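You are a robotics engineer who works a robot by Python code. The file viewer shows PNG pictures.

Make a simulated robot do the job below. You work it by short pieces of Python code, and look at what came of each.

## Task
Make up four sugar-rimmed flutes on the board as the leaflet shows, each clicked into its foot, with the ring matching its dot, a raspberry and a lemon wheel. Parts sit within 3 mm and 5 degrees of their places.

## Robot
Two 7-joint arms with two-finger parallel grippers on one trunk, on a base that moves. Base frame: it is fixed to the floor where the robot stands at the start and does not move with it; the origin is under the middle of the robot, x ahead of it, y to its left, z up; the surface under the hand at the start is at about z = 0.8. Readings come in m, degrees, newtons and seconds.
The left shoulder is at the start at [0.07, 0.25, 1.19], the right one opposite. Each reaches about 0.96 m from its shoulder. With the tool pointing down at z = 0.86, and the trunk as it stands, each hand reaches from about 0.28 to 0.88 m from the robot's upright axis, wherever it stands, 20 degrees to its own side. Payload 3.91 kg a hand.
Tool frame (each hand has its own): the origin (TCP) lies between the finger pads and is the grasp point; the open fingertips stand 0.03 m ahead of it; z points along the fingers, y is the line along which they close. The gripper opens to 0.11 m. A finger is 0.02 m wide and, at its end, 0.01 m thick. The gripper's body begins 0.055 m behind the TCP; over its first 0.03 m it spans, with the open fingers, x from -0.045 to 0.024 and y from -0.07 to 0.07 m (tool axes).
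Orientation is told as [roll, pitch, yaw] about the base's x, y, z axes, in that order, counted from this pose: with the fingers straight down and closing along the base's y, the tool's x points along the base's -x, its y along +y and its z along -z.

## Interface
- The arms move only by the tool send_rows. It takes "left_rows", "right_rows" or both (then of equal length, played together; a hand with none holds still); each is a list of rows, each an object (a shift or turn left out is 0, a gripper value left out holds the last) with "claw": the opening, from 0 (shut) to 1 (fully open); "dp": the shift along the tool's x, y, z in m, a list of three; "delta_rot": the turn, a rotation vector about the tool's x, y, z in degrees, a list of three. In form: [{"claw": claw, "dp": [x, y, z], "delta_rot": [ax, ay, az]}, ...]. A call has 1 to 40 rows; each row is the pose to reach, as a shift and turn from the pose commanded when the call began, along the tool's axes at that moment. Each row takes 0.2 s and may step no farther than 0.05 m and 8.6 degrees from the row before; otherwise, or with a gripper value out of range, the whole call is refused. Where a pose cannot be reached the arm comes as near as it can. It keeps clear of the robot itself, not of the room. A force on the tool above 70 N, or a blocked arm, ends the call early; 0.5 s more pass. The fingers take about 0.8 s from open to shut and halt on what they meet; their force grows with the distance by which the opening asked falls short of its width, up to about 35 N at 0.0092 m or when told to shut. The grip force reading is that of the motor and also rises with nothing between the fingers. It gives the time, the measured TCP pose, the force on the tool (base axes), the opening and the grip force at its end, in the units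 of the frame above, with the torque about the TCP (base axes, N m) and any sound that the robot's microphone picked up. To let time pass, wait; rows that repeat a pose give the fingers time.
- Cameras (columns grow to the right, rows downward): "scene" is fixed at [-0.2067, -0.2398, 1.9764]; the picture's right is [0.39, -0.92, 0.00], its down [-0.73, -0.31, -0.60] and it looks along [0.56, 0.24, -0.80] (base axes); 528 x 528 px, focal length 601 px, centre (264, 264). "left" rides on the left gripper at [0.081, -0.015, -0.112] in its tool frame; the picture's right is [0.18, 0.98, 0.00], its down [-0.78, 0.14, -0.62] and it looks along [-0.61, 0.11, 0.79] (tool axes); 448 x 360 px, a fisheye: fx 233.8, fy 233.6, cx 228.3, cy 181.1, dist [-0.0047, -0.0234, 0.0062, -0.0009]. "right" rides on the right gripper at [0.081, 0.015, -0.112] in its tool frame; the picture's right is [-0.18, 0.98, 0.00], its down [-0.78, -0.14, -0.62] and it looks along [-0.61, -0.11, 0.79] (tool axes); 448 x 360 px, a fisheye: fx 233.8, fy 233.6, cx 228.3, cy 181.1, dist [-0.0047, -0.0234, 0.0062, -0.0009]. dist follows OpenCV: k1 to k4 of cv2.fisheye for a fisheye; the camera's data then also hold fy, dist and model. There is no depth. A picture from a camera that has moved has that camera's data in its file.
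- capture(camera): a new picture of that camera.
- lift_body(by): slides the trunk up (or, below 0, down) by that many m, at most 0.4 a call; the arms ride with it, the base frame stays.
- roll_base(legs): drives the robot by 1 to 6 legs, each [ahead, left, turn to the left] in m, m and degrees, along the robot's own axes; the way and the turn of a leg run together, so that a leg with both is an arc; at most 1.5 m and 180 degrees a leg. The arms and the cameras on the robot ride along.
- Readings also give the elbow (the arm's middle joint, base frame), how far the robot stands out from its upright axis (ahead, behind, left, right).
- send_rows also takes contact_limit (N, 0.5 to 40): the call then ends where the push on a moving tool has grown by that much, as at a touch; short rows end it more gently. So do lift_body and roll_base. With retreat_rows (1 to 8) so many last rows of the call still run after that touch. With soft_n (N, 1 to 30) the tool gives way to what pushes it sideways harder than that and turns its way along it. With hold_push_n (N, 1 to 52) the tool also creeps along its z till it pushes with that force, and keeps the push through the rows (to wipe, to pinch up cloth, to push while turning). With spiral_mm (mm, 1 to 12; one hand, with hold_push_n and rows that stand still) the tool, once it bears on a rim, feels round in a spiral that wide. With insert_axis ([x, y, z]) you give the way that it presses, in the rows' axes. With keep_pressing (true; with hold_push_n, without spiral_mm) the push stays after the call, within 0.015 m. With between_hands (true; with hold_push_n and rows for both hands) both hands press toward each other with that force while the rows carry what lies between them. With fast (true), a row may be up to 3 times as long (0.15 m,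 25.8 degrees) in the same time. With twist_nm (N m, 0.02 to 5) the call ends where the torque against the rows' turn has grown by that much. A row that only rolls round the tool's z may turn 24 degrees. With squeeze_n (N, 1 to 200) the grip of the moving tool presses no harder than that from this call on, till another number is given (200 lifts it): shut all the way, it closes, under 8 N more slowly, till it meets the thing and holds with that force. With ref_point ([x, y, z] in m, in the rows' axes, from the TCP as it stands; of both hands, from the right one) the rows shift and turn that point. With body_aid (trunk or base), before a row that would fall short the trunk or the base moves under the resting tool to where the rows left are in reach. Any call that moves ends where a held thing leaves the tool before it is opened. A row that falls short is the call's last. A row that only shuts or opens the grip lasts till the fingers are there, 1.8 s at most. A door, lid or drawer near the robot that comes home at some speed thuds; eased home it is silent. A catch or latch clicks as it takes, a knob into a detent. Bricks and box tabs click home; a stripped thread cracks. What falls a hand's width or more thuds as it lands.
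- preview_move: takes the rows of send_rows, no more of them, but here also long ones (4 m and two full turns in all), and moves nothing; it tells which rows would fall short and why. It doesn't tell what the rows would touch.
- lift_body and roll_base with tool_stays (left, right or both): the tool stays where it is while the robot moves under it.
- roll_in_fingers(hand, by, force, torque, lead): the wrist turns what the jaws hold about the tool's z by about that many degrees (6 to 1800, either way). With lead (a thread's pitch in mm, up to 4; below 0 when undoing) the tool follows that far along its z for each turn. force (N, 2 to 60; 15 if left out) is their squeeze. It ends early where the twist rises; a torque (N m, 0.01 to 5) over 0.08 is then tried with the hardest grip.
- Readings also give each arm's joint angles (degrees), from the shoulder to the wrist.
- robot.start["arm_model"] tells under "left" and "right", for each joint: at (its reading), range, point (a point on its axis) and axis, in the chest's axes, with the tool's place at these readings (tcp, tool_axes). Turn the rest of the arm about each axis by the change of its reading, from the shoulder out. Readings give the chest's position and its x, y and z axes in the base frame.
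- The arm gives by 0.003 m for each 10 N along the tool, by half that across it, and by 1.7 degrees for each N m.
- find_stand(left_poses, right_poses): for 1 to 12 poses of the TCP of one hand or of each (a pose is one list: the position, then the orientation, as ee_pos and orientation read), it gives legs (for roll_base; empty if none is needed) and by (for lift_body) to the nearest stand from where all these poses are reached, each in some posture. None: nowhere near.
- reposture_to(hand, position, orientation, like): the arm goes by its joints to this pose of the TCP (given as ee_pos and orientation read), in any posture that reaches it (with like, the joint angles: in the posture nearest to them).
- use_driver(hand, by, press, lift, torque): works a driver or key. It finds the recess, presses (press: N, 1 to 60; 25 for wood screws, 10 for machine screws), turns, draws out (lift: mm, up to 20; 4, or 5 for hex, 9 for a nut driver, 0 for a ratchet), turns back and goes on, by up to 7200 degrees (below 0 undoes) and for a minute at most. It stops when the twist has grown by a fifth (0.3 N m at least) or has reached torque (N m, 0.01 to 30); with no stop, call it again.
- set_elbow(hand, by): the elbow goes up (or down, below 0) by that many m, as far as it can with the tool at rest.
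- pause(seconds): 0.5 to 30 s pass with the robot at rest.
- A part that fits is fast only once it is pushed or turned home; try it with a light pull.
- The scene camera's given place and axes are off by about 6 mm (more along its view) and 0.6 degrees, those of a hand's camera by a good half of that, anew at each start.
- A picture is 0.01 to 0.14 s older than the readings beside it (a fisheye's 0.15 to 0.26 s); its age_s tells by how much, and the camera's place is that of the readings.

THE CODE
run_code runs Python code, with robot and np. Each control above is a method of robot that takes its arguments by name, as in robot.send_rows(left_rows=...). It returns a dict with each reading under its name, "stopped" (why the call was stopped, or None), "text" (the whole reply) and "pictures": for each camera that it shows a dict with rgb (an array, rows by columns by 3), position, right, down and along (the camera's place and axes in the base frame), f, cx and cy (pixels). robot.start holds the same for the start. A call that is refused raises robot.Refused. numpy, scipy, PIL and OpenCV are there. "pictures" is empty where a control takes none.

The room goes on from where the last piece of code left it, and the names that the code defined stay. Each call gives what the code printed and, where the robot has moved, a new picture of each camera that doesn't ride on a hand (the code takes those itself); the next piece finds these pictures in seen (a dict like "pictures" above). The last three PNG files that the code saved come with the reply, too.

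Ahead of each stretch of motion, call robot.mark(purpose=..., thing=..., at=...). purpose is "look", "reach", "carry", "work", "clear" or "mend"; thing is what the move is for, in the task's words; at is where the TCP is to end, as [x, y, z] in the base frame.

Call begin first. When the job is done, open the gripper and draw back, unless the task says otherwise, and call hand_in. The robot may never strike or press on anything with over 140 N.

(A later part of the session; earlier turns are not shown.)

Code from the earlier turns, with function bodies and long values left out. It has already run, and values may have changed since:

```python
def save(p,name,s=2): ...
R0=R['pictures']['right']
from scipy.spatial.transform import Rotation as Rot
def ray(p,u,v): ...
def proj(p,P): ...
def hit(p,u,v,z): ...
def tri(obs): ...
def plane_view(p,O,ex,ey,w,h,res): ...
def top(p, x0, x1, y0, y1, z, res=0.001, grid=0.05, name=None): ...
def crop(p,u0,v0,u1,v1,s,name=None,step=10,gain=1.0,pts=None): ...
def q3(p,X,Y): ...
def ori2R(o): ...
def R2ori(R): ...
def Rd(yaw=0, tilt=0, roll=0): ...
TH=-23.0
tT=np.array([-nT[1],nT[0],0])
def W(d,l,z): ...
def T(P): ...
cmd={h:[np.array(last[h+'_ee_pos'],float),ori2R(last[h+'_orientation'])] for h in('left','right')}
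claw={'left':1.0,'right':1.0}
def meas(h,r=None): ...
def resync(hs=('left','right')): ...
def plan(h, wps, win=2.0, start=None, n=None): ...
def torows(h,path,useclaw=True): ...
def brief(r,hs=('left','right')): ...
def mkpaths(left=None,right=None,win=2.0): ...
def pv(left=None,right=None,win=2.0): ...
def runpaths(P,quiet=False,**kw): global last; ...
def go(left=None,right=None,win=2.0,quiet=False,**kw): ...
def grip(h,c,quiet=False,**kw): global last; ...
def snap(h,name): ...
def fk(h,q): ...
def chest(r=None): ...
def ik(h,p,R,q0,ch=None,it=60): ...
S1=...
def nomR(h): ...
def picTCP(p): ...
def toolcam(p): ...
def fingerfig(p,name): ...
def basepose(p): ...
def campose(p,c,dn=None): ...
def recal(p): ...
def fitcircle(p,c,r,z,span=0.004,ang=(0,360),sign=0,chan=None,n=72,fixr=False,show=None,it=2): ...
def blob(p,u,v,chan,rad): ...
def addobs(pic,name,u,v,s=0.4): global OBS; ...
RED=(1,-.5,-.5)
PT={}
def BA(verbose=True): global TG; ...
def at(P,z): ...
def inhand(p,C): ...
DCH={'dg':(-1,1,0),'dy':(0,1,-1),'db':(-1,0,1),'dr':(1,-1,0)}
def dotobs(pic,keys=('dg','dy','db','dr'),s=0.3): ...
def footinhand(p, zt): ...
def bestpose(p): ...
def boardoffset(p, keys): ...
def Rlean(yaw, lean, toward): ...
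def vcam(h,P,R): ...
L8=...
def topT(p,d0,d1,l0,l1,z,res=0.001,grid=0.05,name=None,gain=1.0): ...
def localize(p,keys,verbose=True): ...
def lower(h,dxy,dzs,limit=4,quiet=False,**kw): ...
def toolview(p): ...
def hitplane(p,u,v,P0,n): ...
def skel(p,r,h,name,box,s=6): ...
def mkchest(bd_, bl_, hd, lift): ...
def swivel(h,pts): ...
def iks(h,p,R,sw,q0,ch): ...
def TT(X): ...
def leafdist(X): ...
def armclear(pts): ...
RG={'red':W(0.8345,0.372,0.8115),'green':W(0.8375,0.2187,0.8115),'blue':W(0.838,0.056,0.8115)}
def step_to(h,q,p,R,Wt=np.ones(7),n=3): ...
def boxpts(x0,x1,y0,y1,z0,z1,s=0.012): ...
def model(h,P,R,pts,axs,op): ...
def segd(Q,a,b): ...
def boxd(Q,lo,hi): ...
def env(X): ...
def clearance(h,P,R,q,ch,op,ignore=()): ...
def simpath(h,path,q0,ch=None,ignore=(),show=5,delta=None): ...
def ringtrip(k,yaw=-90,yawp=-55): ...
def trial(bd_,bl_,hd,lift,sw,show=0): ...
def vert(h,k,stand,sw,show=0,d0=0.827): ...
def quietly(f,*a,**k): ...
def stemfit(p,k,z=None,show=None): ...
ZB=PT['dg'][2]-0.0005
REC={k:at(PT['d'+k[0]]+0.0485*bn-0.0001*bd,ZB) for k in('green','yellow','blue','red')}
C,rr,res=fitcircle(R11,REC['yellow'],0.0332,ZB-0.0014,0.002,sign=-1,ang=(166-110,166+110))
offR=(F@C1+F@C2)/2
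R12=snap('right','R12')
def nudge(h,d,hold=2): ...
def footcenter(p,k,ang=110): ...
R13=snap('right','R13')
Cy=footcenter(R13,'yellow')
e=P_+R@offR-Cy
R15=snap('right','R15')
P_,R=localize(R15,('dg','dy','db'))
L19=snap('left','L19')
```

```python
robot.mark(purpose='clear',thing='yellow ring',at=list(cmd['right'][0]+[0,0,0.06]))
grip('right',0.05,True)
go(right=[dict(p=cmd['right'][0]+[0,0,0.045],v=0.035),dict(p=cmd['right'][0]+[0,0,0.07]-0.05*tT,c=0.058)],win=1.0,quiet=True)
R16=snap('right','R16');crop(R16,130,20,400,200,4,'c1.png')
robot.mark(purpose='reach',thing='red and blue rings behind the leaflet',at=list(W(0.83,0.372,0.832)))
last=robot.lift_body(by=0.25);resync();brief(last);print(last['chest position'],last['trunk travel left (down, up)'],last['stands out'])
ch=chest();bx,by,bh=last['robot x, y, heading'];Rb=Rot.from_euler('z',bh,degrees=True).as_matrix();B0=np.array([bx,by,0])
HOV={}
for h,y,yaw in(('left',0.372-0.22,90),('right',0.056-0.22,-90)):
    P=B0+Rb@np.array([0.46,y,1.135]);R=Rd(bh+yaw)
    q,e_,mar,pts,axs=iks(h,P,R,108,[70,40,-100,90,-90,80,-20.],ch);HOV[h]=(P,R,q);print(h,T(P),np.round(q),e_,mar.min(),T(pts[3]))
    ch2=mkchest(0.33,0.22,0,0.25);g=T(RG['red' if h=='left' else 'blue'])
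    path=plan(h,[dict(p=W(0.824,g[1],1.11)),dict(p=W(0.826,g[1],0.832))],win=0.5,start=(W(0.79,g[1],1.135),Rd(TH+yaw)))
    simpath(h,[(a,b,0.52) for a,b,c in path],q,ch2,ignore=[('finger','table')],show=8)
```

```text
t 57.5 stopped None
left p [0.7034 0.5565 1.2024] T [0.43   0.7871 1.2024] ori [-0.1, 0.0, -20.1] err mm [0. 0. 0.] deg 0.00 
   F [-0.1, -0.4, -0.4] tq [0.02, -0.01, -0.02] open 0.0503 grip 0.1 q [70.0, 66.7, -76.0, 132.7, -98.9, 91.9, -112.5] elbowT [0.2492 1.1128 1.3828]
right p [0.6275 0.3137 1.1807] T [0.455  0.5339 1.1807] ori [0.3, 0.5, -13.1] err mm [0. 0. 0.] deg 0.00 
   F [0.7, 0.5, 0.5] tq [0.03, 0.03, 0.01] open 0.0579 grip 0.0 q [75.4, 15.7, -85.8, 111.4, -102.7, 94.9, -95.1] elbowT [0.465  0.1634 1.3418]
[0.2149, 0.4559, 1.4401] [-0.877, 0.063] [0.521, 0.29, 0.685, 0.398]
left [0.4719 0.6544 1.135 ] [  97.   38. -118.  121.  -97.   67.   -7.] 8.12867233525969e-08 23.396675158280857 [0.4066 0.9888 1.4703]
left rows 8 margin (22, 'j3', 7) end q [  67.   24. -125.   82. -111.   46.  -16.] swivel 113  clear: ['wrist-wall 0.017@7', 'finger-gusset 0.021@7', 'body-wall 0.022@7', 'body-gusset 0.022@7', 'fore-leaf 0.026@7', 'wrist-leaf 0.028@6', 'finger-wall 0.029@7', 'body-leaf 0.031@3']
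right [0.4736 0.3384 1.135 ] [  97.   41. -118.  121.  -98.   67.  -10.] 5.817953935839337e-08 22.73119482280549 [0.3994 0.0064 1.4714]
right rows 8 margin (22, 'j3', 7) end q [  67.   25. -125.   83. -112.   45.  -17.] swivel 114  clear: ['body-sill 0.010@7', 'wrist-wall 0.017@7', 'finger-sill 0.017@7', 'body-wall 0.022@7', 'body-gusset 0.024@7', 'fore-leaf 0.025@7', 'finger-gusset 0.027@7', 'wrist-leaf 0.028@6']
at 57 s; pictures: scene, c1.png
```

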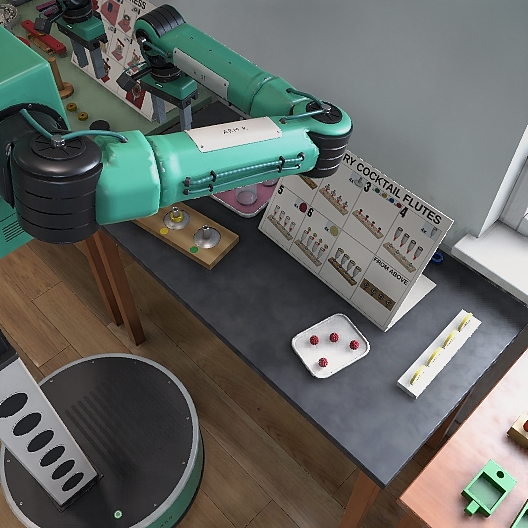

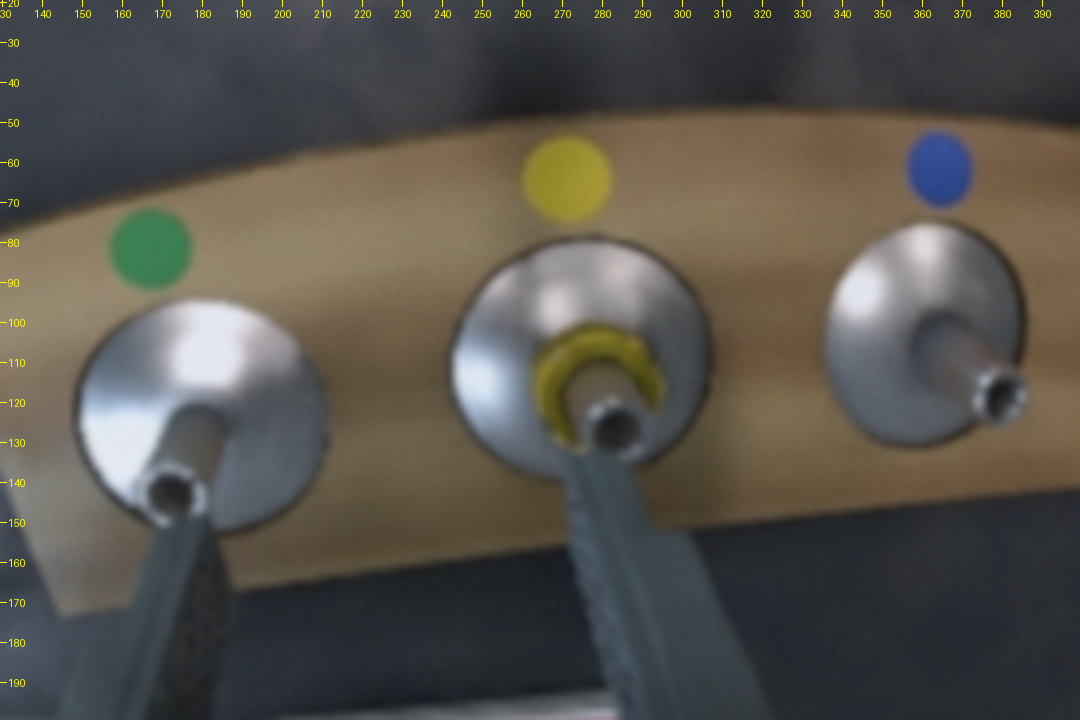

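```python
for h in('right','left'):
    P,R,q=HOV[h]
    robot.mark(purpose='reach',thing='blue ring' if h=='right' else 'red ring',at=list(P))
    last=robot.reposture_to(hand=h,position=[float(x) for x in P],orientation=[float(x) for x in R2ori(R)],like=[float(x) for x in q]);cmd[h]=[P.copy(),R.copy()];brief(last,[h])
    print('swivel',swivel(h,fk(h,last[h+'_joint angles'])[2]))
print(last['chest position'],last['stands out'])
```

```text
t 59.8 stopped None
right p [0.5686 0.1246 1.1347] T [0.4747 0.3369 1.1347] ori [0.1, 0.1, -112.7] err mm [ 0.4 -1.9 -0.3] deg 0.14 
   F [0.3, 0.4, -0.1] tq [0.0, 0.01, -0.04] open 0.0579 grip 0.1 q [94.1, 42.0, -115.0, 121.7, -99.7, 69.5, -9.2] elbowT [ 0.3972 -0.0032  1.4593]
swivel 105.16538992090655
t 63.0 stopped None
left p [0.6893 0.418  1.1341] T [0.4712 0.6541 1.1341] ori [0.3, 0.0, 67.4] err mm [-0.8 -0.  -0.9] deg 0.32 
   F [0.4, -0.3, -0.3] tq [0.06, 0.01, -0.01] open 0.0503 grip 0.1 q [94.3, 39.6, -115.0, 121.3, -99.0, 69.3, -7.3] elbowT [0.4026 0.9937 1.4597]
swivel 105.45980475750763
[0.2137, 0.4531, 1.4446] [0.515, 0.29, 0.571, 0.583]
at 63 s; pictures: scene
```

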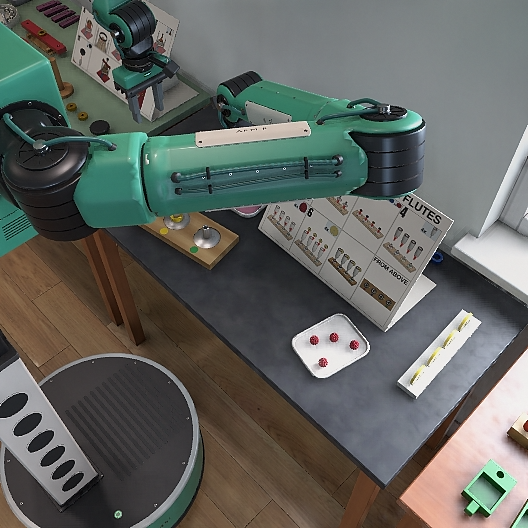

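```python
def drive(d,l,hd,**kw):
    global last
    bx,by,bh=last['robot x, y, heading'];dth=(TH+hd)-bh;v=Rot.from_euler('z',-(bh+dth/2),degrees=True).apply(W(d,l,0)-[bx,by,0])/np.sinc(np.radians(dth)/2/np.pi)
    print('leg',v[:2],dth)
    last=robot.roll_base(legs=[[float(v[0]),float(v[1]),float(dth)]],**kw);resync();brief(last);r=last['robot x, y, heading'];print('base T',T([r[0],r[1],0])[:2],r[2]-TH)
R17=snap('right','R17')
robot.mark(purpose='reach',thing='red and blue rings behind the leaflet',at=list(W(0.787,0.372,1.135)))
drive(0.328,0.22,0)
L20=snap('left','L20');R20=snap('right','R20');save(L20,'L20.png',3);save(R20,'R20.png',3);save(R17,'R17.png',2)
```

```text
leg [ 0.3145 -0.2809] -0.3000000000000007
t 66.3 stopped None
left p [0.8724 0.0243 1.1342] T [0.7936 0.3632 1.1342] ori [0.3, 0.0, 67.2] err mm [0. 0. 0.] deg 0.00 
   F [0.0, 0.2, 0.0] tq [0.01, 0.0, 0.0] open 0.0503 grip 0.1 q [94.3, 39.6, -115.0, 121.2, -99.0, 69.3, -7.3] elbowT [0.7231 0.7024 1.4563]
right p [ 0.7477 -0.2681  1.1356] T [0.793  0.0454 1.1356] ori [0.0, -0.2, -112.7] err mm [0. 0. 0.] deg 0.00 
   F [-1.0, 0.4, 0.1] tq [0.01, 0.01, 0.05] open 0.0579 grip 0.0 q [95.3, 41.5, -116.2, 121.9, -99.2, 68.7, -9.0] elbowT [ 0.7157 -0.2899  1.4614]
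base T [0.3336 0.2087] 0.1999999999999993
at 66 s; pictures: scene, L20.png, R20.png, R17.png
```

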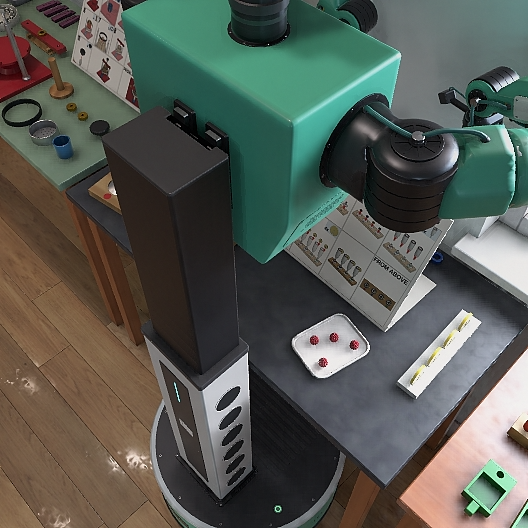

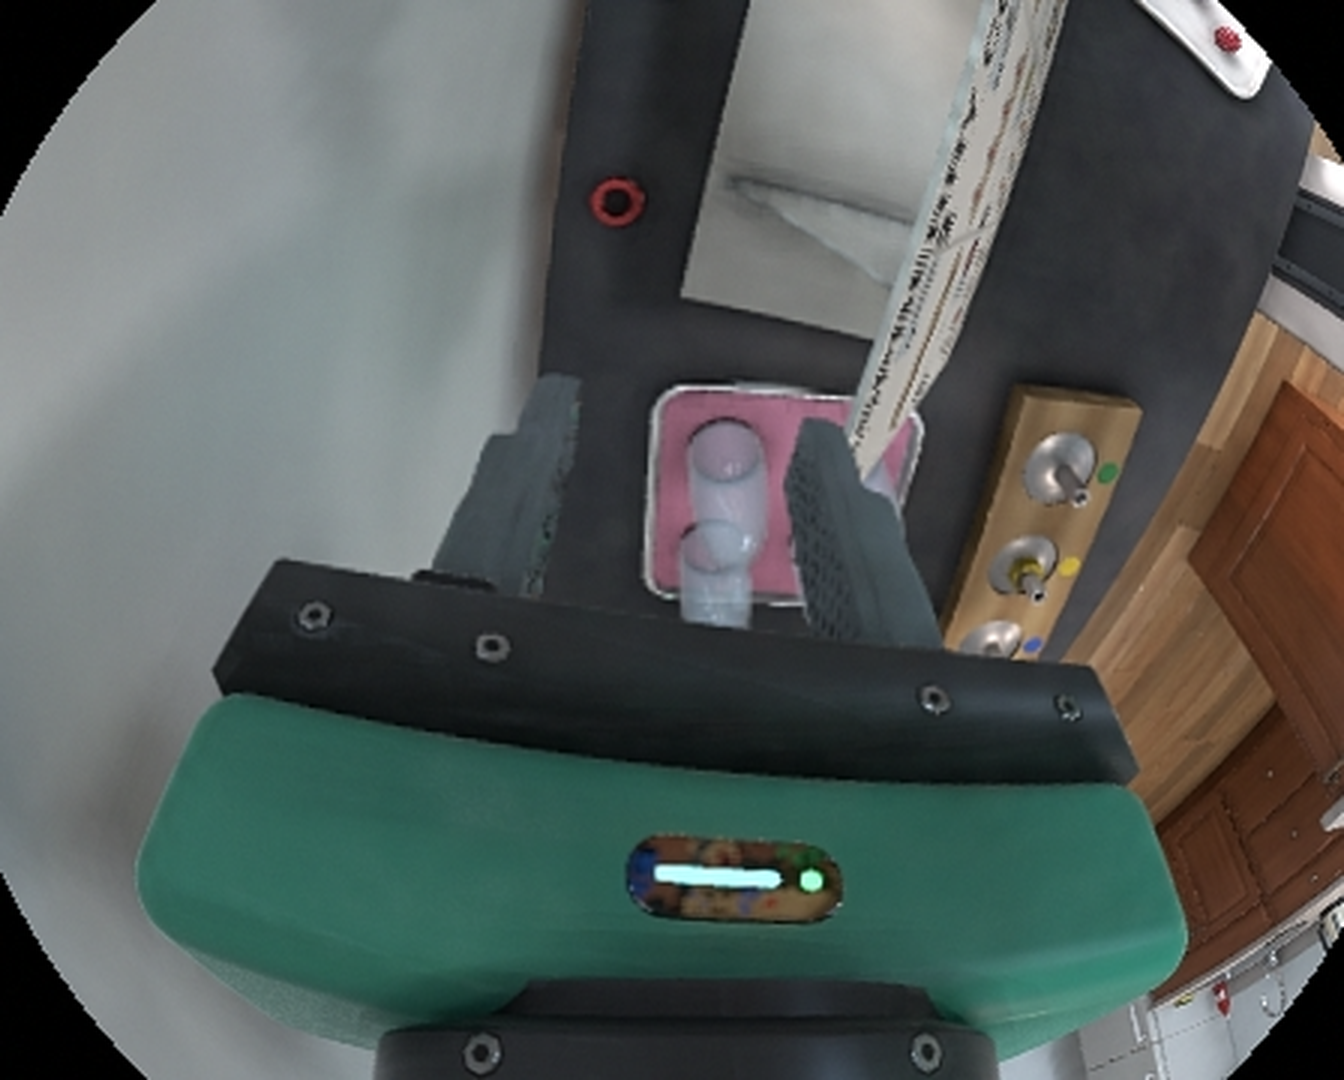

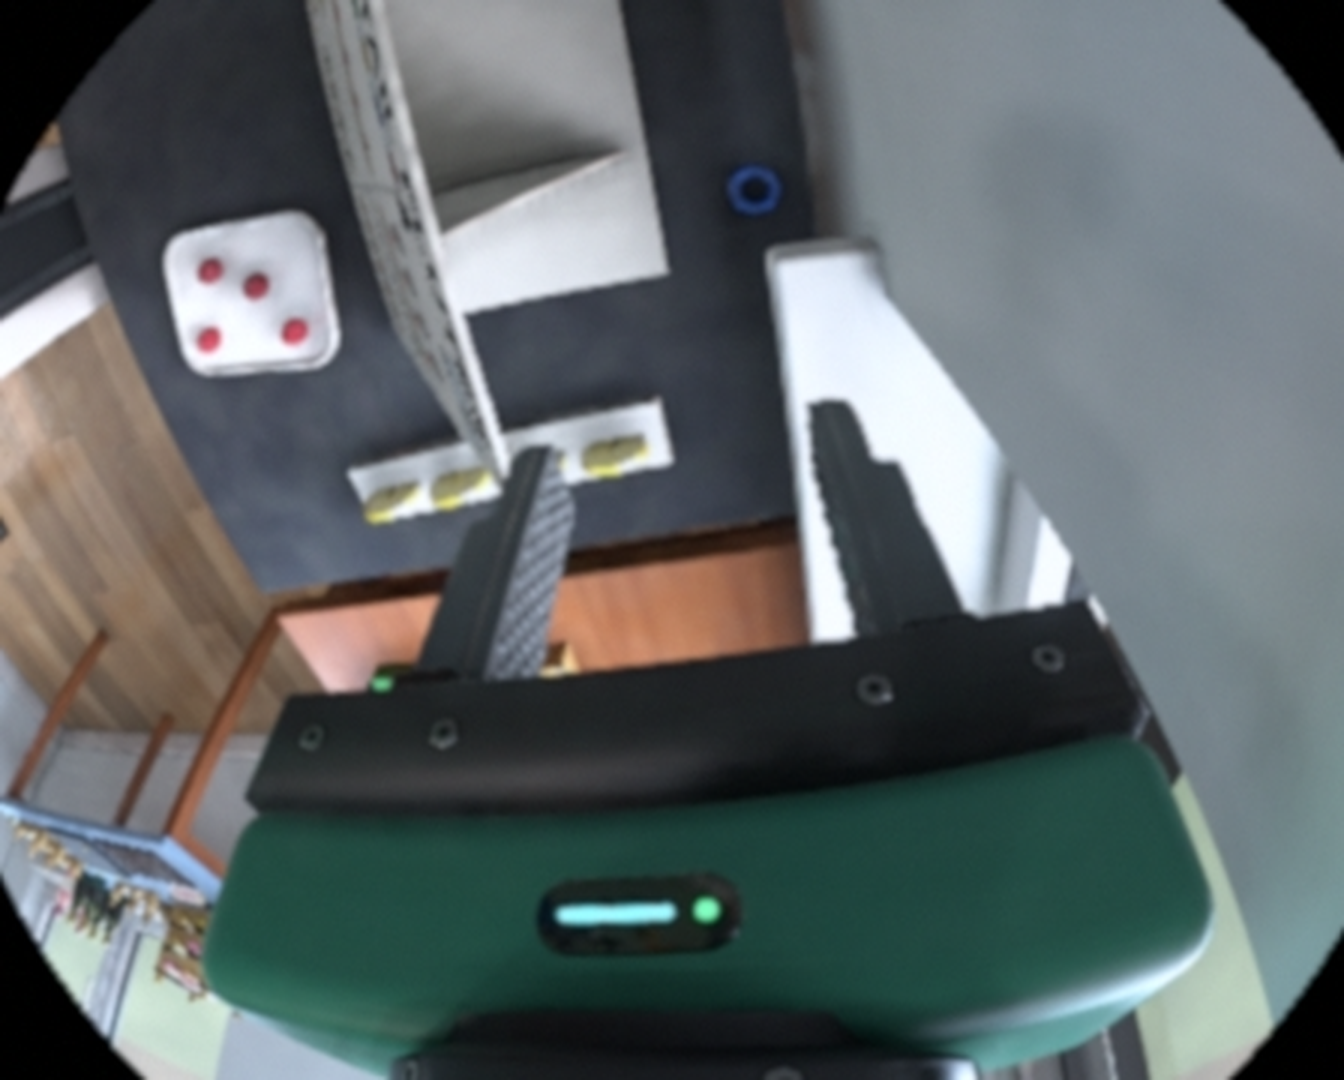

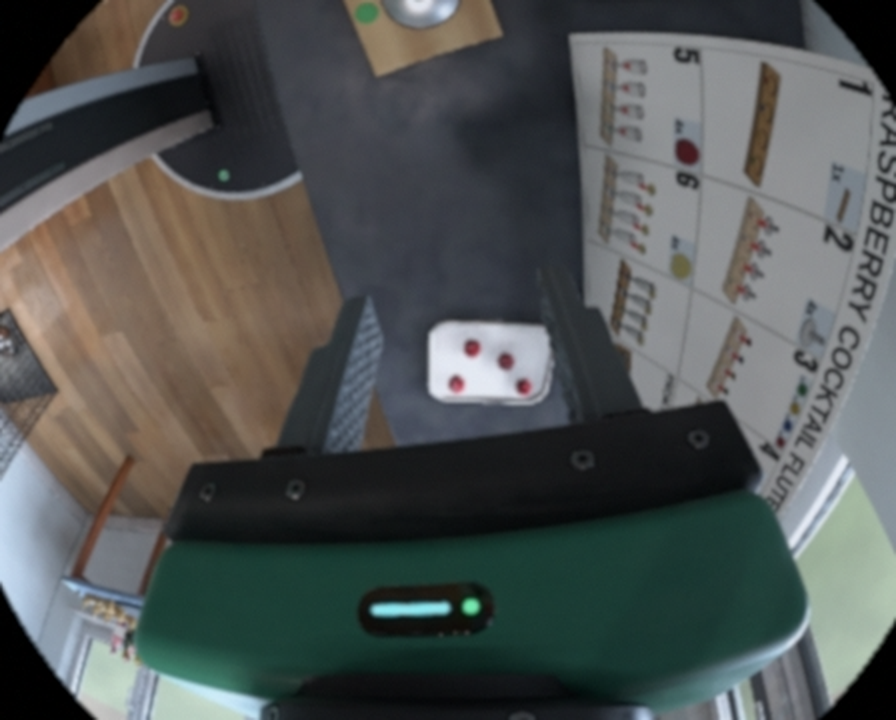

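```python
print('sill corner',[T(x) if i==0 else x for i,x in enumerate(tri([q3(R20,772,256),(S1,453,245.3)]))])
print('sill wall',[T(x) if i==0 else x for i,x in enumerate(tri([q3(R20,878,254),(S1,467,232),(L8,40.5,162)]))])
print('reveal',[T(x) if i==0 else x for i,x in enumerate(tri([q3(R20,884,293),(S1,476.3,237)]))])
print('TR',[T(x) if i==0 else x for i,x in enumerate(tri([q3(R20,506,476),(S1,453.3,220.3),q3(R0,640,655)]))])
for z in(1.06,1.07):
    print(z,[T(hit(L20,X/3,Y_/3,z)) for X,Y_ in((981,2),(915,225),(847,428))],[T(hit(R20,X/3,Y_/3,z)) for X,Y_ in((384,2),(443,235),(506,470))])
    print([T(hit(S1,u,v,z)) for u,v in((304,122),(453.3,220.3))],[T(hit(R17,X/2,Y_/2,z)) for X,Y_ in((894,250),(850,400),(800,500))])
for k,p,(X,Y_),ch_ in(('red',L20,(617,201),(1,-.5,-.5)),('blue',R20,(754,189),(-1,0,1))):
    C,rr,res=fitcircle(p,hit(p,X/3,Y_/3,0.809),0.0152,0.809,0.004,sign=-1,chan=ch_);print(k,T(C),rr,res);RG[k]=at(C,0.812)
print([(k,np.round(proj(R20,PT[k]),1),np.round(blob(R20,*proj(R20,PT[k]),RED,7),1)) for k in('b1','b2','b3','b4')])
print([(k,np.round(proj(L20,PT[k]),1),np.round(blob(L20,*proj(L20,PT[k]),DCH[k],6),1)) for k in('dg','dy')])
for h,k,yaw in(('left','red',90),('right','blue',-90)):
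    g=T(RG[k]);path=plan(h,[dict(p=W(0.824,g[1],1.11),R=Rd(TH+yaw),c=0.06),dict(p=W(0.826,g[1],0.832))],win=0.5)
    simpath(h,path,last[h+'_joint angles'],ignore=[('finger','table')],show=8)
```

```text
sill corner [array([0.8371, 0.0268, 0.8803]), [array([0.8, 0.7]), array([-0.8,  0.1])]]
sill wall [array([0.898 , 0.025 , 0.8758]), [array([ 1.9, -2.2]), array([0.3, 1.1]), array([-0.8, -0.3])]]
reveal [array([0.8947, 0.001 , 0.8847]), [array([0.2, 0.1]), array([-0.2,  0.1])]]
TR [array([0.735 , 0.0126, 1.062 ]), [array([6.9, 8.5]), array([-2.2, -0.2]), array([ 5.2, -2.5])]]
1.06 [array([0.738 , 0.2406, 1.06  ]), array([0.7389, 0.3098, 1.06  ]), array([0.7393, 0.3763, 1.06  ])] [array([0.7367, 0.1728, 1.06  ]), array([0.7358, 0.1017, 1.06  ]), array([0.7313, 0.0239, 1.06  ])]
[array([0.7427, 0.4283, 1.06  ]), array([0.7395, 0.0099, 1.06  ])] [array([0.7421, 0.3173, 1.06  ]), array([0.7498, 0.1911, 1.06  ]), array([0.7528, 0.0612, 1.06  ])]
1.07 [array([0.7417, 0.243 , 1.07  ]), array([0.7426, 0.3084, 1.07  ]), array([0.743 , 0.3714, 1.07  ])] [array([0.7405, 0.1705, 1.07  ]), array([0.7397, 0.1032, 1.07  ]), array([0.7354, 0.0295, 1.07  ])]
[array([0.7335, 0.4204, 1.07  ]), array([0.7304, 0.0065, 1.07  ])] [array([0.7285, 0.3228, 1.07  ]), array([0.7358, 0.2034, 1.07  ]), array([0.7386, 0.0805, 1.07  ])]
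red [0.8335 0.3697 0.809 ] 0.015671388989452167 0.00021885819317324845
blue [0.8365 0.0536 0.809 ] 0.016051567705933256 0.00021774328872133534
[('b1', array([70.3, 88.8]), array([69.8, 89.9])), ('b2', array([85.8, 94.1]), array([85.1, 95.1])), ('b3', array([ 98.7, 109.3]), array([ 97.9, 110.1])), ('b4', array([ 70.1, 112. ]), array([ 69.4, 112.9]))]
[('dg', array([368.2, 156.7]), array([368.8, 157.3])), ('dy', array([355.6, 188. ]), array([355.9, 188.3]))]
left rows 8 margin (24, 'j3', 6) end q [  65.   25. -123.   83. -114.   47.  -16.] swivel 111  clear: ['wrist-wall 0.017@7', 'finger-gusset 0.018@7', 'body-wall 0.022@7', 'body-gusset 0.022@7', 'fore-leaf 0.025@7', 'wrist-leaf 0.028@6', 'finger-wall 0.028@7', 'body-leaf 0.031@3']
right rows 8 margin (23, 'j3', 7) end q [  66.   25. -124.   83. -114.   46.  -16.] swivel 112  clear: ['body-sill 0.010@7', 'finger-sill 0.015@6', 'wrist-wall 0.017@7', 'body-wall 0.022@7', 'body-gusset 0.025@7', 'fore-leaf 0.026@7', 'wrist-leaf 0.028@6', 'finger-wall 0.028@7']
at 66 s; pictures: none, as the robot has not moved
```

```python
gr=T(RG['red']);gb=T(RG['blue'])
cmd['left'][0]=L20['bp'][0].copy();cmd['right'][0]=R20['bp'][0].copy()
RLg=Rd(TH+90);RRg=Rd(TH-90)
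lw=[dict(p=W(0.823,gr[1],1.115),R=RLg,c=0.052,v=0.025),dict(p=W(0.824,gr[1],0.90),v=0.034),dict(t=0.8)]
rw=[dict(p=W(0.823,gb[1]+0.001,1.115),R=RRg,c=0.056,v=0.025),dict(p=W(0.824,gb[1]+0.001,0.90),v=0.034),dict(t=0.8)]
r=pv(left=lw,right=rw,win=1.5)
if 'short' not in r['text']:
    robot.mark(purpose='reach',thing='red and blue rings behind the leaflet',at=list(W(0.828,gr[1],0.833)))
    go(left=lw,right=rw,win=1.5)
    L21=snap('left','L21');R21=snap('right','R21');save(L21,'L21.png',2);save(R21,'R21.png',2)
    for k,p,ch_ in(('red',L21,(1,-.5,-.5)),('blue',R21,(-1,0,1))):
        C,rr,res=fitcircle(p,RG[k],0.0152,0.809,0.004,sign=-1,chan=ch_);print(k,T(C),rr,res,'tcp',T(p['bp'][0]))
    for h in('left','right'):
        c=clearance(h,*meas(h),last[h+'_joint angles'],chest(),0.056);print(h,swivel(h,fk(h,last[h+'_joint angles'])[2]),[(k,round(float(v),3)) for k,v in sorted(c.items(),key=lambda x:x[1])[:5]])
```

```text
rows 11 every row is in reach
t 68.8 stopped None
left p [0.903  0.0181 0.8989] T [0.8241 0.3695 0.8989] ori [0.2, 0.0, 67.1] err mm [ 0.1 -0.2 -1.1] deg 0.22 
   F [0.1, -1.2, 0.0] tq [0.0, 0.01, 0.01] open 0.0521 grip 0.1 q [71.9, 30.0, -121.7, 94.4, -113.8, 52.4, -12.7] elbowT [0.736  0.6463 1.3253]
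right p [ 0.78   -0.2711  0.8989] T [0.8239 0.0552 0.8989] ori [0.1, 0.3, -113.2] err mm [ 0.2  0.6 -1.1] deg 0.37 
   F [0.4, -0.7, -0.8] tq [-0.01, 0.02, -0.03] open 0.056 grip 0.0 q [72.2, 29.7, -122.3, 94.6, -113.9, 51.8, -11.8] elbowT [ 0.7394 -0.223   1.3261]
  >> left joints allow a turn about the tool's z of: [160.0, -200.0]
  >> right joints allow a turn about the tool's z of: [230.0, -160.0]
  ** left joints allow a turn about the tool's z of [160.0, -200.0]
  ** right joints allow a turn about the tool's z of [230.0, -160.0]
red [0.8341 0.3681 0.809 ] 0.015443042927031109 0.00022843609840129042 tcp [0.8243 0.3696 0.899 ]
blue [0.8384 0.0533 0.809 ] 0.015676838719440492 0.00023247285209846975 tcp [0.8241 0.0552 0.8992]
left 109.56618360578838 [(('wrist', 'wall'), 0.017), (('body', 'wall'), 0.023), (('wrist', 'leaf'), 0.029), (('finger', 'wall'), 0.032), (('finger', 'gusset'), 0.033)]
right 109.99681091097682 [(('finger', 'sill'), 0.016), (('wrist', 'wall'), 0.019), (('body', 'wall'), 0.024), (('wrist', 'leaf'), 0.027), (('finger', 'wall'), 0.032)]
at 69 s; pictures: scene, L21.png, R21.png
```

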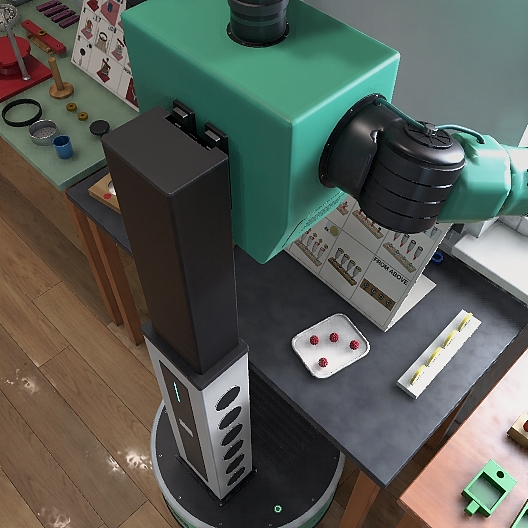

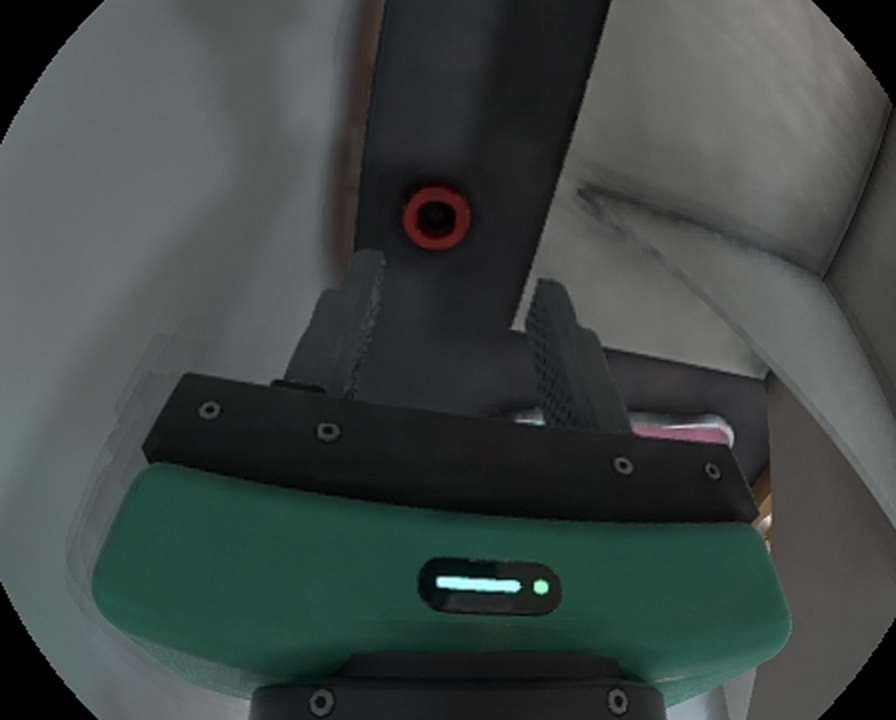

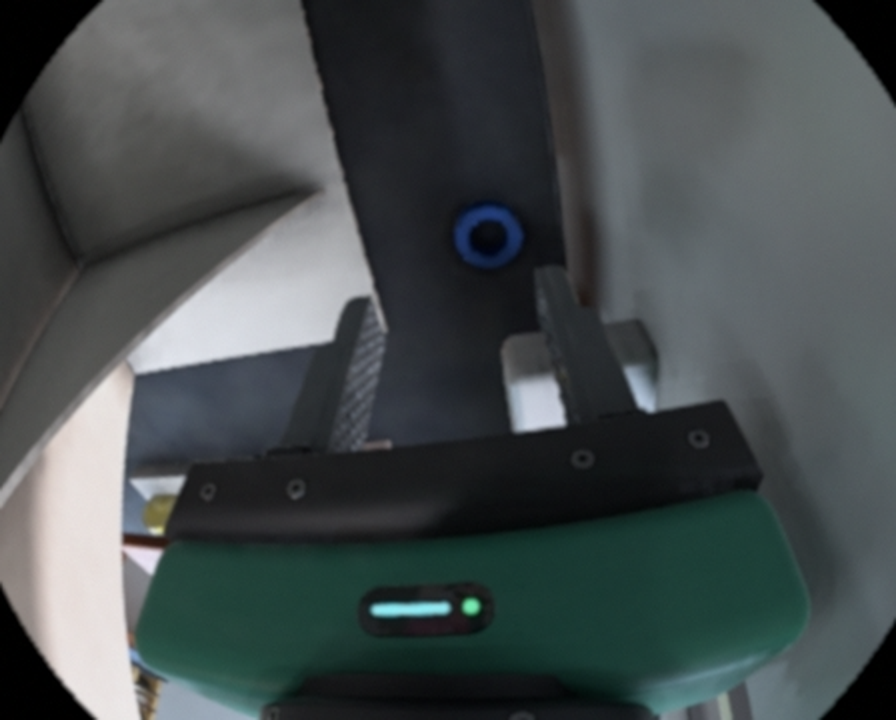

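```python
print('plate corner',T(hit(R21,193,165,0.803)),T(hit(L21,255,165,0.803)))
print('sill',[T(hitplane(R21,X/2,Y_/2,W(0,0.028,0),tT)) for X,Y_ in((505,338),(503,372),(640,320),(659,366))])
cmd['left'][0]=L21['bp'][0].copy();cmd['right'][0]=R21['bp'][0].copy()
tl=W(0.828,0.3688,0.8335);tr=W(0.8285,0.0542,0.8345)
robot.mark(purpose='reach',thing='red and blue rings behind the leaflet',at=list(tl))
lw=[dict(p=tl+[0,0,0.022],c=0.055,v=0.02)];rw=[dict(p=tr+[0,0,0.022],c=0.062,v=0.02)]
go(left=lw,right=rw,win=0.8,quiet=True)
go(left=[dict(p=tl,v=0.005)],right=[dict(p=tr,v=0.005)],win=0.5,contact_limit=5)
L22=snap('left','L22');R22=snap('right','R22');crop(L22,130,60,330,220,4,'c1.png',gain=1.4);crop(R22,130,60,330,220,4,'c2.png',gain=1.4)
```

```text
plate corner [0.7769 0.0077 0.803 ] [0.784  0.4263 0.803 ]
sill [array([0.8392, 0.028 , 0.8559]), array([0.8366, 0.028 , 0.8772]), array([0.8958, 0.028 , 0.8568]), array([0.8934, 0.028 , 0.8869])]
t 71.7 stopped None
left p [0.9057 0.0158 0.8365] T [0.8275 0.3684 0.8365] ori [0.2, 0.2, 67.1] err mm [-0.6 -0.2  3. ] deg 0.30 
   F [0.9, 0.1, 0.6] tq [0.05, 0.0, 0.01] open 0.0551 grip 0.0 q [65.7, 26.0, -122.5, 84.3, -114.4, 47.3, -15.4] elbowT [0.7339 0.6208 1.2856]
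right p [ 0.7838 -0.2731  0.8363] T [0.8282 0.0549 0.8363] ori [0.2, -0.1, -113.2] err mm [-0.   0.7  1.8] deg 0.30 
   F [0.9, 0.7, 0.5] tq [-0.02, -0.01, -0.02] open 0.0622 grip 0.1 q [66.3, 25.6, -123.5, 84.3, -114.3, 47.0, -14.5] elbowT [ 0.736  -0.1957  1.2843]
  >> left joints allow a turn about the tool's z of: [160.0, -230.0]
  >> right joints allow a turn about the tool's z of: [230.0, -160.0]
  ** left joints allow a turn about the tool's z of [160.0, -230.0]
  ** right joints allow a turn about the tool's z of [230.0, -160.0]
at 72 s; pictures: scene, c1.png, c2.png
```

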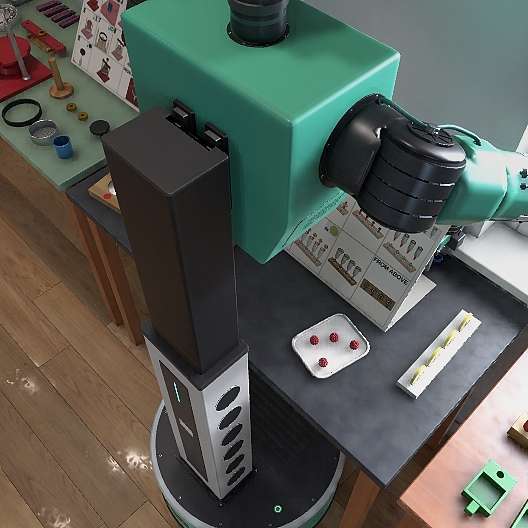

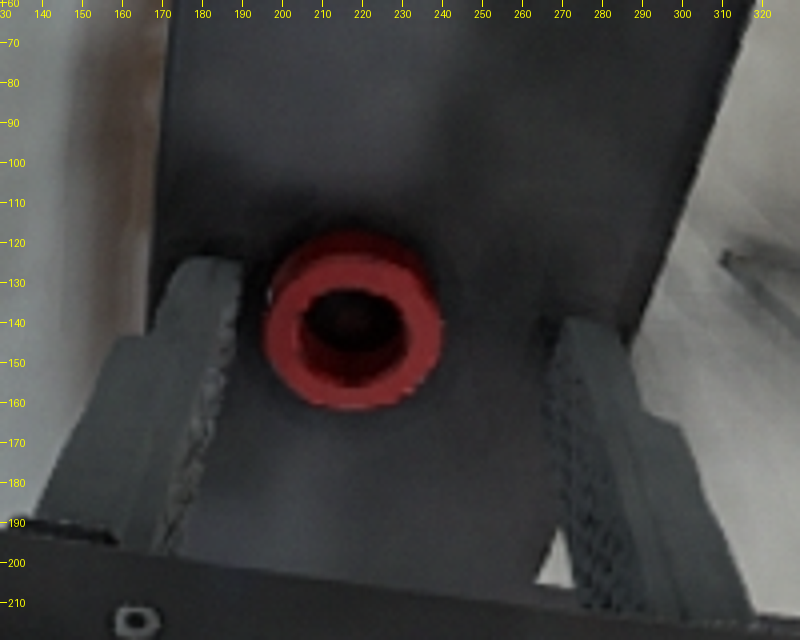

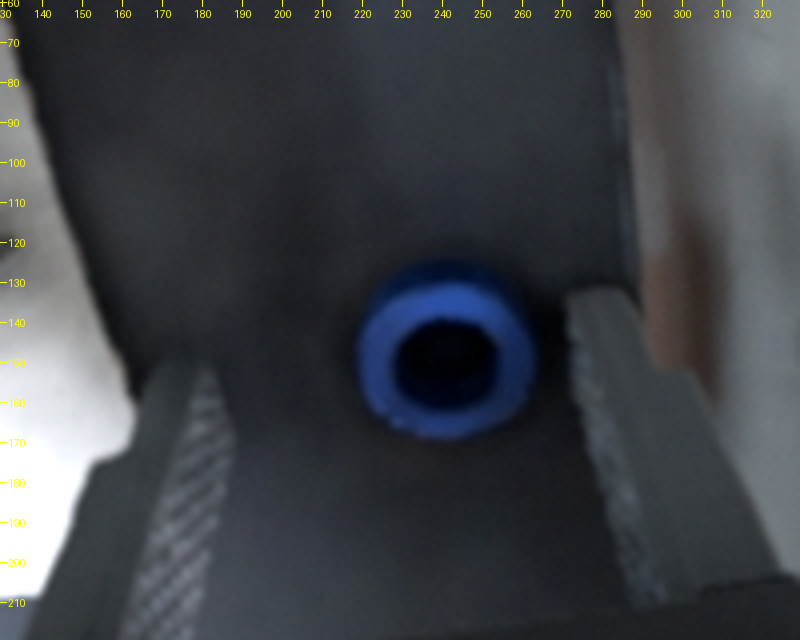

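```python
robot.mark(purpose='reach',thing='red and blue rings',at=list(tl))
P={'left':[(cmd['left'][0]+[0,0,-0.0028],cmd['left'][1],claw['left'])]*2,'right':[(cmd['right'][0]+[0,0,-0.002],cmd['right'][1],claw['right'])]*2}
runpaths(P,contact_limit=5,quiet=True);print(last['stopped'])
last=robot.send_rows(left_rows=[{'claw':0}],right_rows=[{'claw':0}],squeeze_n=20);claw.update(left=0,right=0);brief(last)
L23=snap('left','L23');R23=snap('right','R23');crop(L23,180,100,280,200,8,'c1.png',gain=1.4);crop(R23,180,100,280,200,8,'c2.png',gain=1.4)
RCH={'red':(1,-.5,-.5),'blue':(-1,0,1),'green':(-1,1,0),'yellow':(0,1,-1)}
def ringinhand(p,k,ztop):
    q,F=toolview(p)
    C1,rr,r1=fitcircle(q,[0,0],0.015,-ztop,0.004,sign=-1,chan=RCH[k],ang=(-50,50),fixr=True);C2,rr,r2=fitcircle(q,[0,0],0.015,-ztop-0.0115,0.004,sign=-1,chan=RCH[k],ang=(120,240),fixr=True)
    C3,r3,res=fitcircle(q,C1,0.009,-ztop,0.002,sign=1,chan=RCH[k],ang=(100,260));print('ring in hand',F@C1,F@C2,F@C3,round(r3,4))
    o=(F@C1+F@C2)/2;o[2]=ztop+0.0117;return o
ztL=L23['bp'][0][2]-0.812;ztR=R23['bp'][0][2]-0.812
offL=ringinhand(L23,'red',ztL);offR=ringinhand(R23,'blue',ztR);print(offL,offR)
```

```text
None
t 74.3 stopped None
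left p [0.9049 0.016  0.8321] T [0.8267 0.3683 0.8321] ori [0.1, -0.1, 67.1] err mm [-1.4  0.   1.4] deg 0.17 
   F [-0.1, -0.5, 0.0] tq [0.03, 0.01, 0.04] open 0.0295 grip 20.5 q [65.4, 25.6, -122.5, 83.6, -114.5, 47.4, -15.5] elbowT [0.7332 0.6175 1.283 ]
right p [ 0.7832 -0.2729  0.8339] T [0.8276 0.0548 0.8339] ori [-0.2, 0.2, -113.1] err mm [-0.6  0.9  1.4] deg 0.30 
   F [0.0, 1.3, 0.5] tq [-0.02, -0.02, 0.0] open 0.0296 grip 17.1 q [66.0, 25.6, -123.3, 83.9, -114.0, 46.6, -15.1] elbowT [ 0.7388 -0.1948  1.2848]
  >> left joints allow a turn about the tool's z of: [160.0, -230.0]
  >> right joints allow a turn about the tool's z of: [230.0, -160.0]
  ** left_mean force [-0.05, -0.03, 0.1]
  ** right_mean force [-0.14, 0.08, -0.08]
  ** left joints allow a turn about the tool's z of [160.0, -230.0]
  ** right joints allow a turn about the tool's z of [230.0, -160.0]
ring in hand [-0.0001  0.      0.0198] [-0.0003  0.      0.0313] [0.0004 0.0002 0.0198] 0.0088
ring in hand [-0.     -0.0002  0.0216] [-0.0007 -0.0006  0.0331] [-0.0001 -0.      0.0216] 0.0087
[-0.0002  0.      0.0315] [-0.0003 -0.0004  0.0333]
at 74 s; pictures: scene, c1.png, c2.png
```

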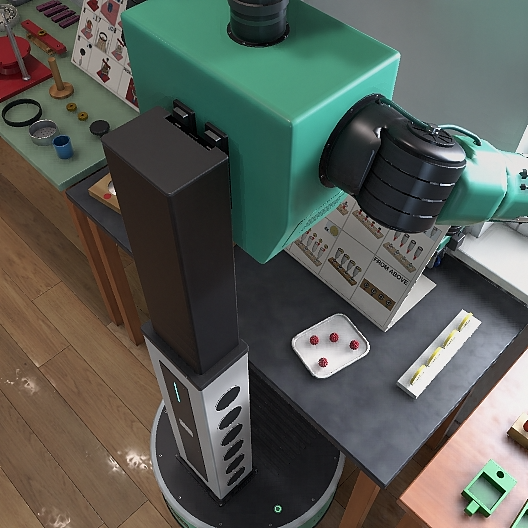

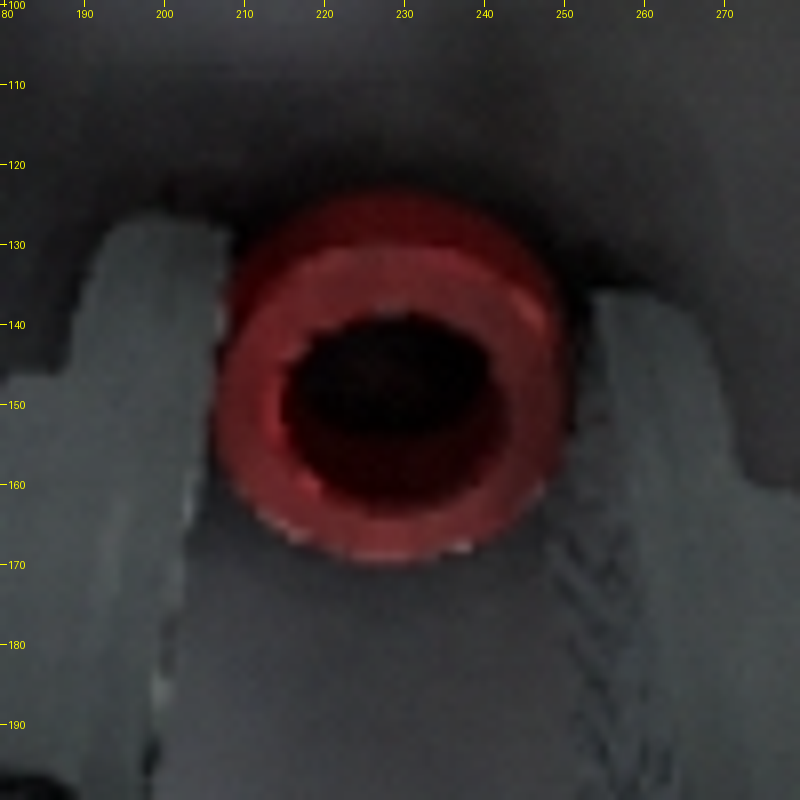

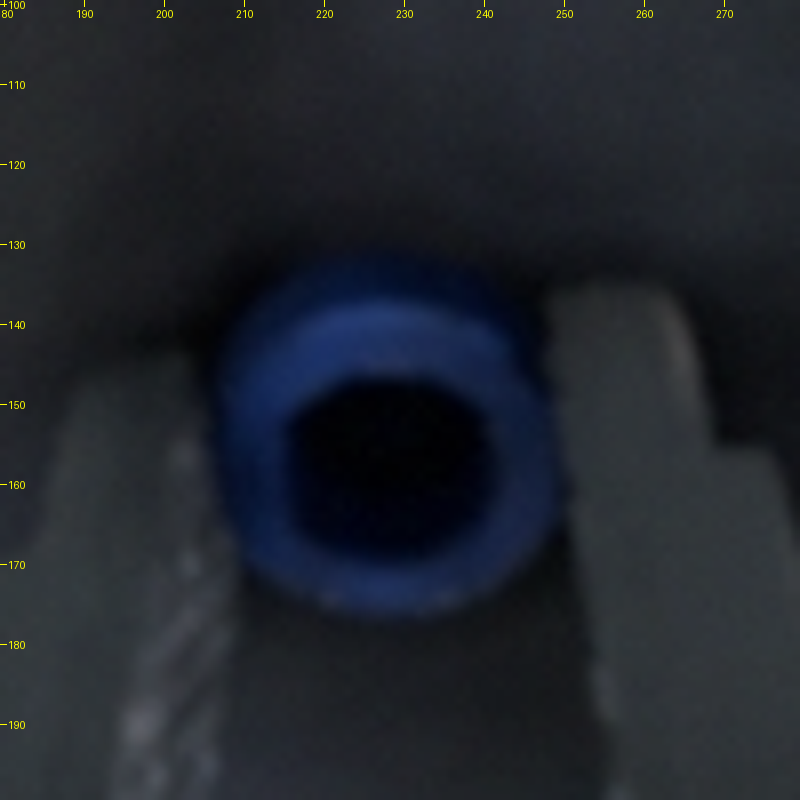

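```python
cmd['left'][0]=L23['bp'][0].copy();cmd['right'][0]=R23['bp'][0].copy()
lw=[dict(p=W(0.824,0.3685,0.87),v=0.025),dict(p=W(0.823,0.3685,1.115),v=0.038),dict(p=W(0.785,0.375,1.135),v=0.03)]
rw=[dict(p=W(0.824,0.056,0.87),v=0.025),dict(p=W(0.823,0.056,1.115),v=0.038),dict(p=W(0.785,0.056,1.135),v=0.03)]
P=mkpaths(lw,rw,1.3)
for h in P: simpath(h,[(a,b,0.3) for a,b,c in P[h]],last[h+'_joint angles'],ignore=[('finger','table')],show=5)
r=pv(left=lw,right=rw,win=1.3)
if 'short' not in r['text']:
    robot.mark(purpose='carry',thing='red and blue rings to their feet',at=list(at(REC['red'],0.9)))
    runpaths(P)
    if not last['stopped'] and min(last['left_ee_pos'][2],last['right_ee_pos'][2])>1.125:
        L24=snap('left','L24');R24=snap('right','R24')
        drive(0.0,0.60,0)
        L25=snap('left','L25');R25=snap('right','R25');save(L25,'L25.png',2);save(R25,'R25.png',2)
```

```text
left rows 11 margin (22, 'j4', 10) end q [  94.   42. -115.  122. -100.   69.   -8.] swivel 105  clear: ['wrist-wall 0.016@0', 'body-wall 0.022@0', 'body-gusset 0.025@0', 'wrist-leaf 0.026@1', 'fore-leaf 0.028@0']
right rows 11 margin (22, 'j4', 10) end q [  95.   40. -116.  122.  -99.   69.   -7.] swivel 106  clear: ['wrist-wall 0.016@0', 'finger-sill 0.016@0', 'body-sill 0.021@0', 'body-wall 0.021@0', 'wrist-leaf 0.026@1']
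rows 11 every row is in reach
t 77.6 stopped None
left p [0.8687 0.0368 1.1349] T [0.7853 0.3733 1.1349] ori [-0.1, 0.1, 67.1] err mm [-0.4 -1.7 -0.1] deg 0.17 
   F [-0.4, 0.0, -0.3] tq [-0.01, 0.01, 0.01] open 0.0295 grip 20.9 q [95.1, 41.5, -115.7, 123.1, -99.6, 69.3, -7.4] elbowT [0.713  0.7123 1.4615]
right p [ 0.7452 -0.2555  1.1363] T [0.7858 0.056  1.1363] ori [-0.2, 0.2, -113.1] err mm [ 0.7 -0.3  1.3] deg 0.30 
   F [-0.4, 0.3, -0.3] tq [-0.03, 0.01, -0.04] open 0.0296 grip 16.9 q [95.2, 40.5, -115.6, 122.8, -99.0, 69.0, -6.8] elbowT [ 0.7213 -0.2824  1.4631]
  >> left joints allow a turn about the tool's z of: [160.0, -180.0]
  >> right joints allow a turn about the tool's z of: [180.0, -160.0]
  ** left joints allow a turn about the tool's z of [160.0, -180.0]
  ** right joints allow a turn about the tool's z of [180.0, -160.0]
leg [-0.3327  0.3918] -0.1999999999999993
t 80.8 stopped None
left p [0.7229 0.5286 1.1343] T [0.4589 0.769  1.1343] ori [0.0, 0.0, 66.1] err mm [0. 0. 0.] deg 0.00 
   F [-0.8, -0.9, -0.4] tq [0.0, -0.02, -0.02] open 0.0295 grip 20.7 q [95.1, 41.4, -115.7, 123.0, -99.5, 69.3, -7.5] elbowT [0.3939 1.1095 1.4616]
right p [0.5953 0.2384 1.1343] T [0.4548 0.4521 1.1343] ori [-0.2, 0.3, -114.0] err mm [0. 0. 0.] deg 0.00 
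   F [-0.4, 0.7, -0.3] tq [-0.01, -0.03, -0.01] open 0.0296 grip 17.4 q [95.2, 40.5, -115.5, 122.7, -99.0, 69.0, -6.8] elbowT [0.3791 0.1153 1.4613]
base T [0.0062 0.614 ] -0.8000000000000007
at 81 s; pictures: scene, L25.png, R25.png
```

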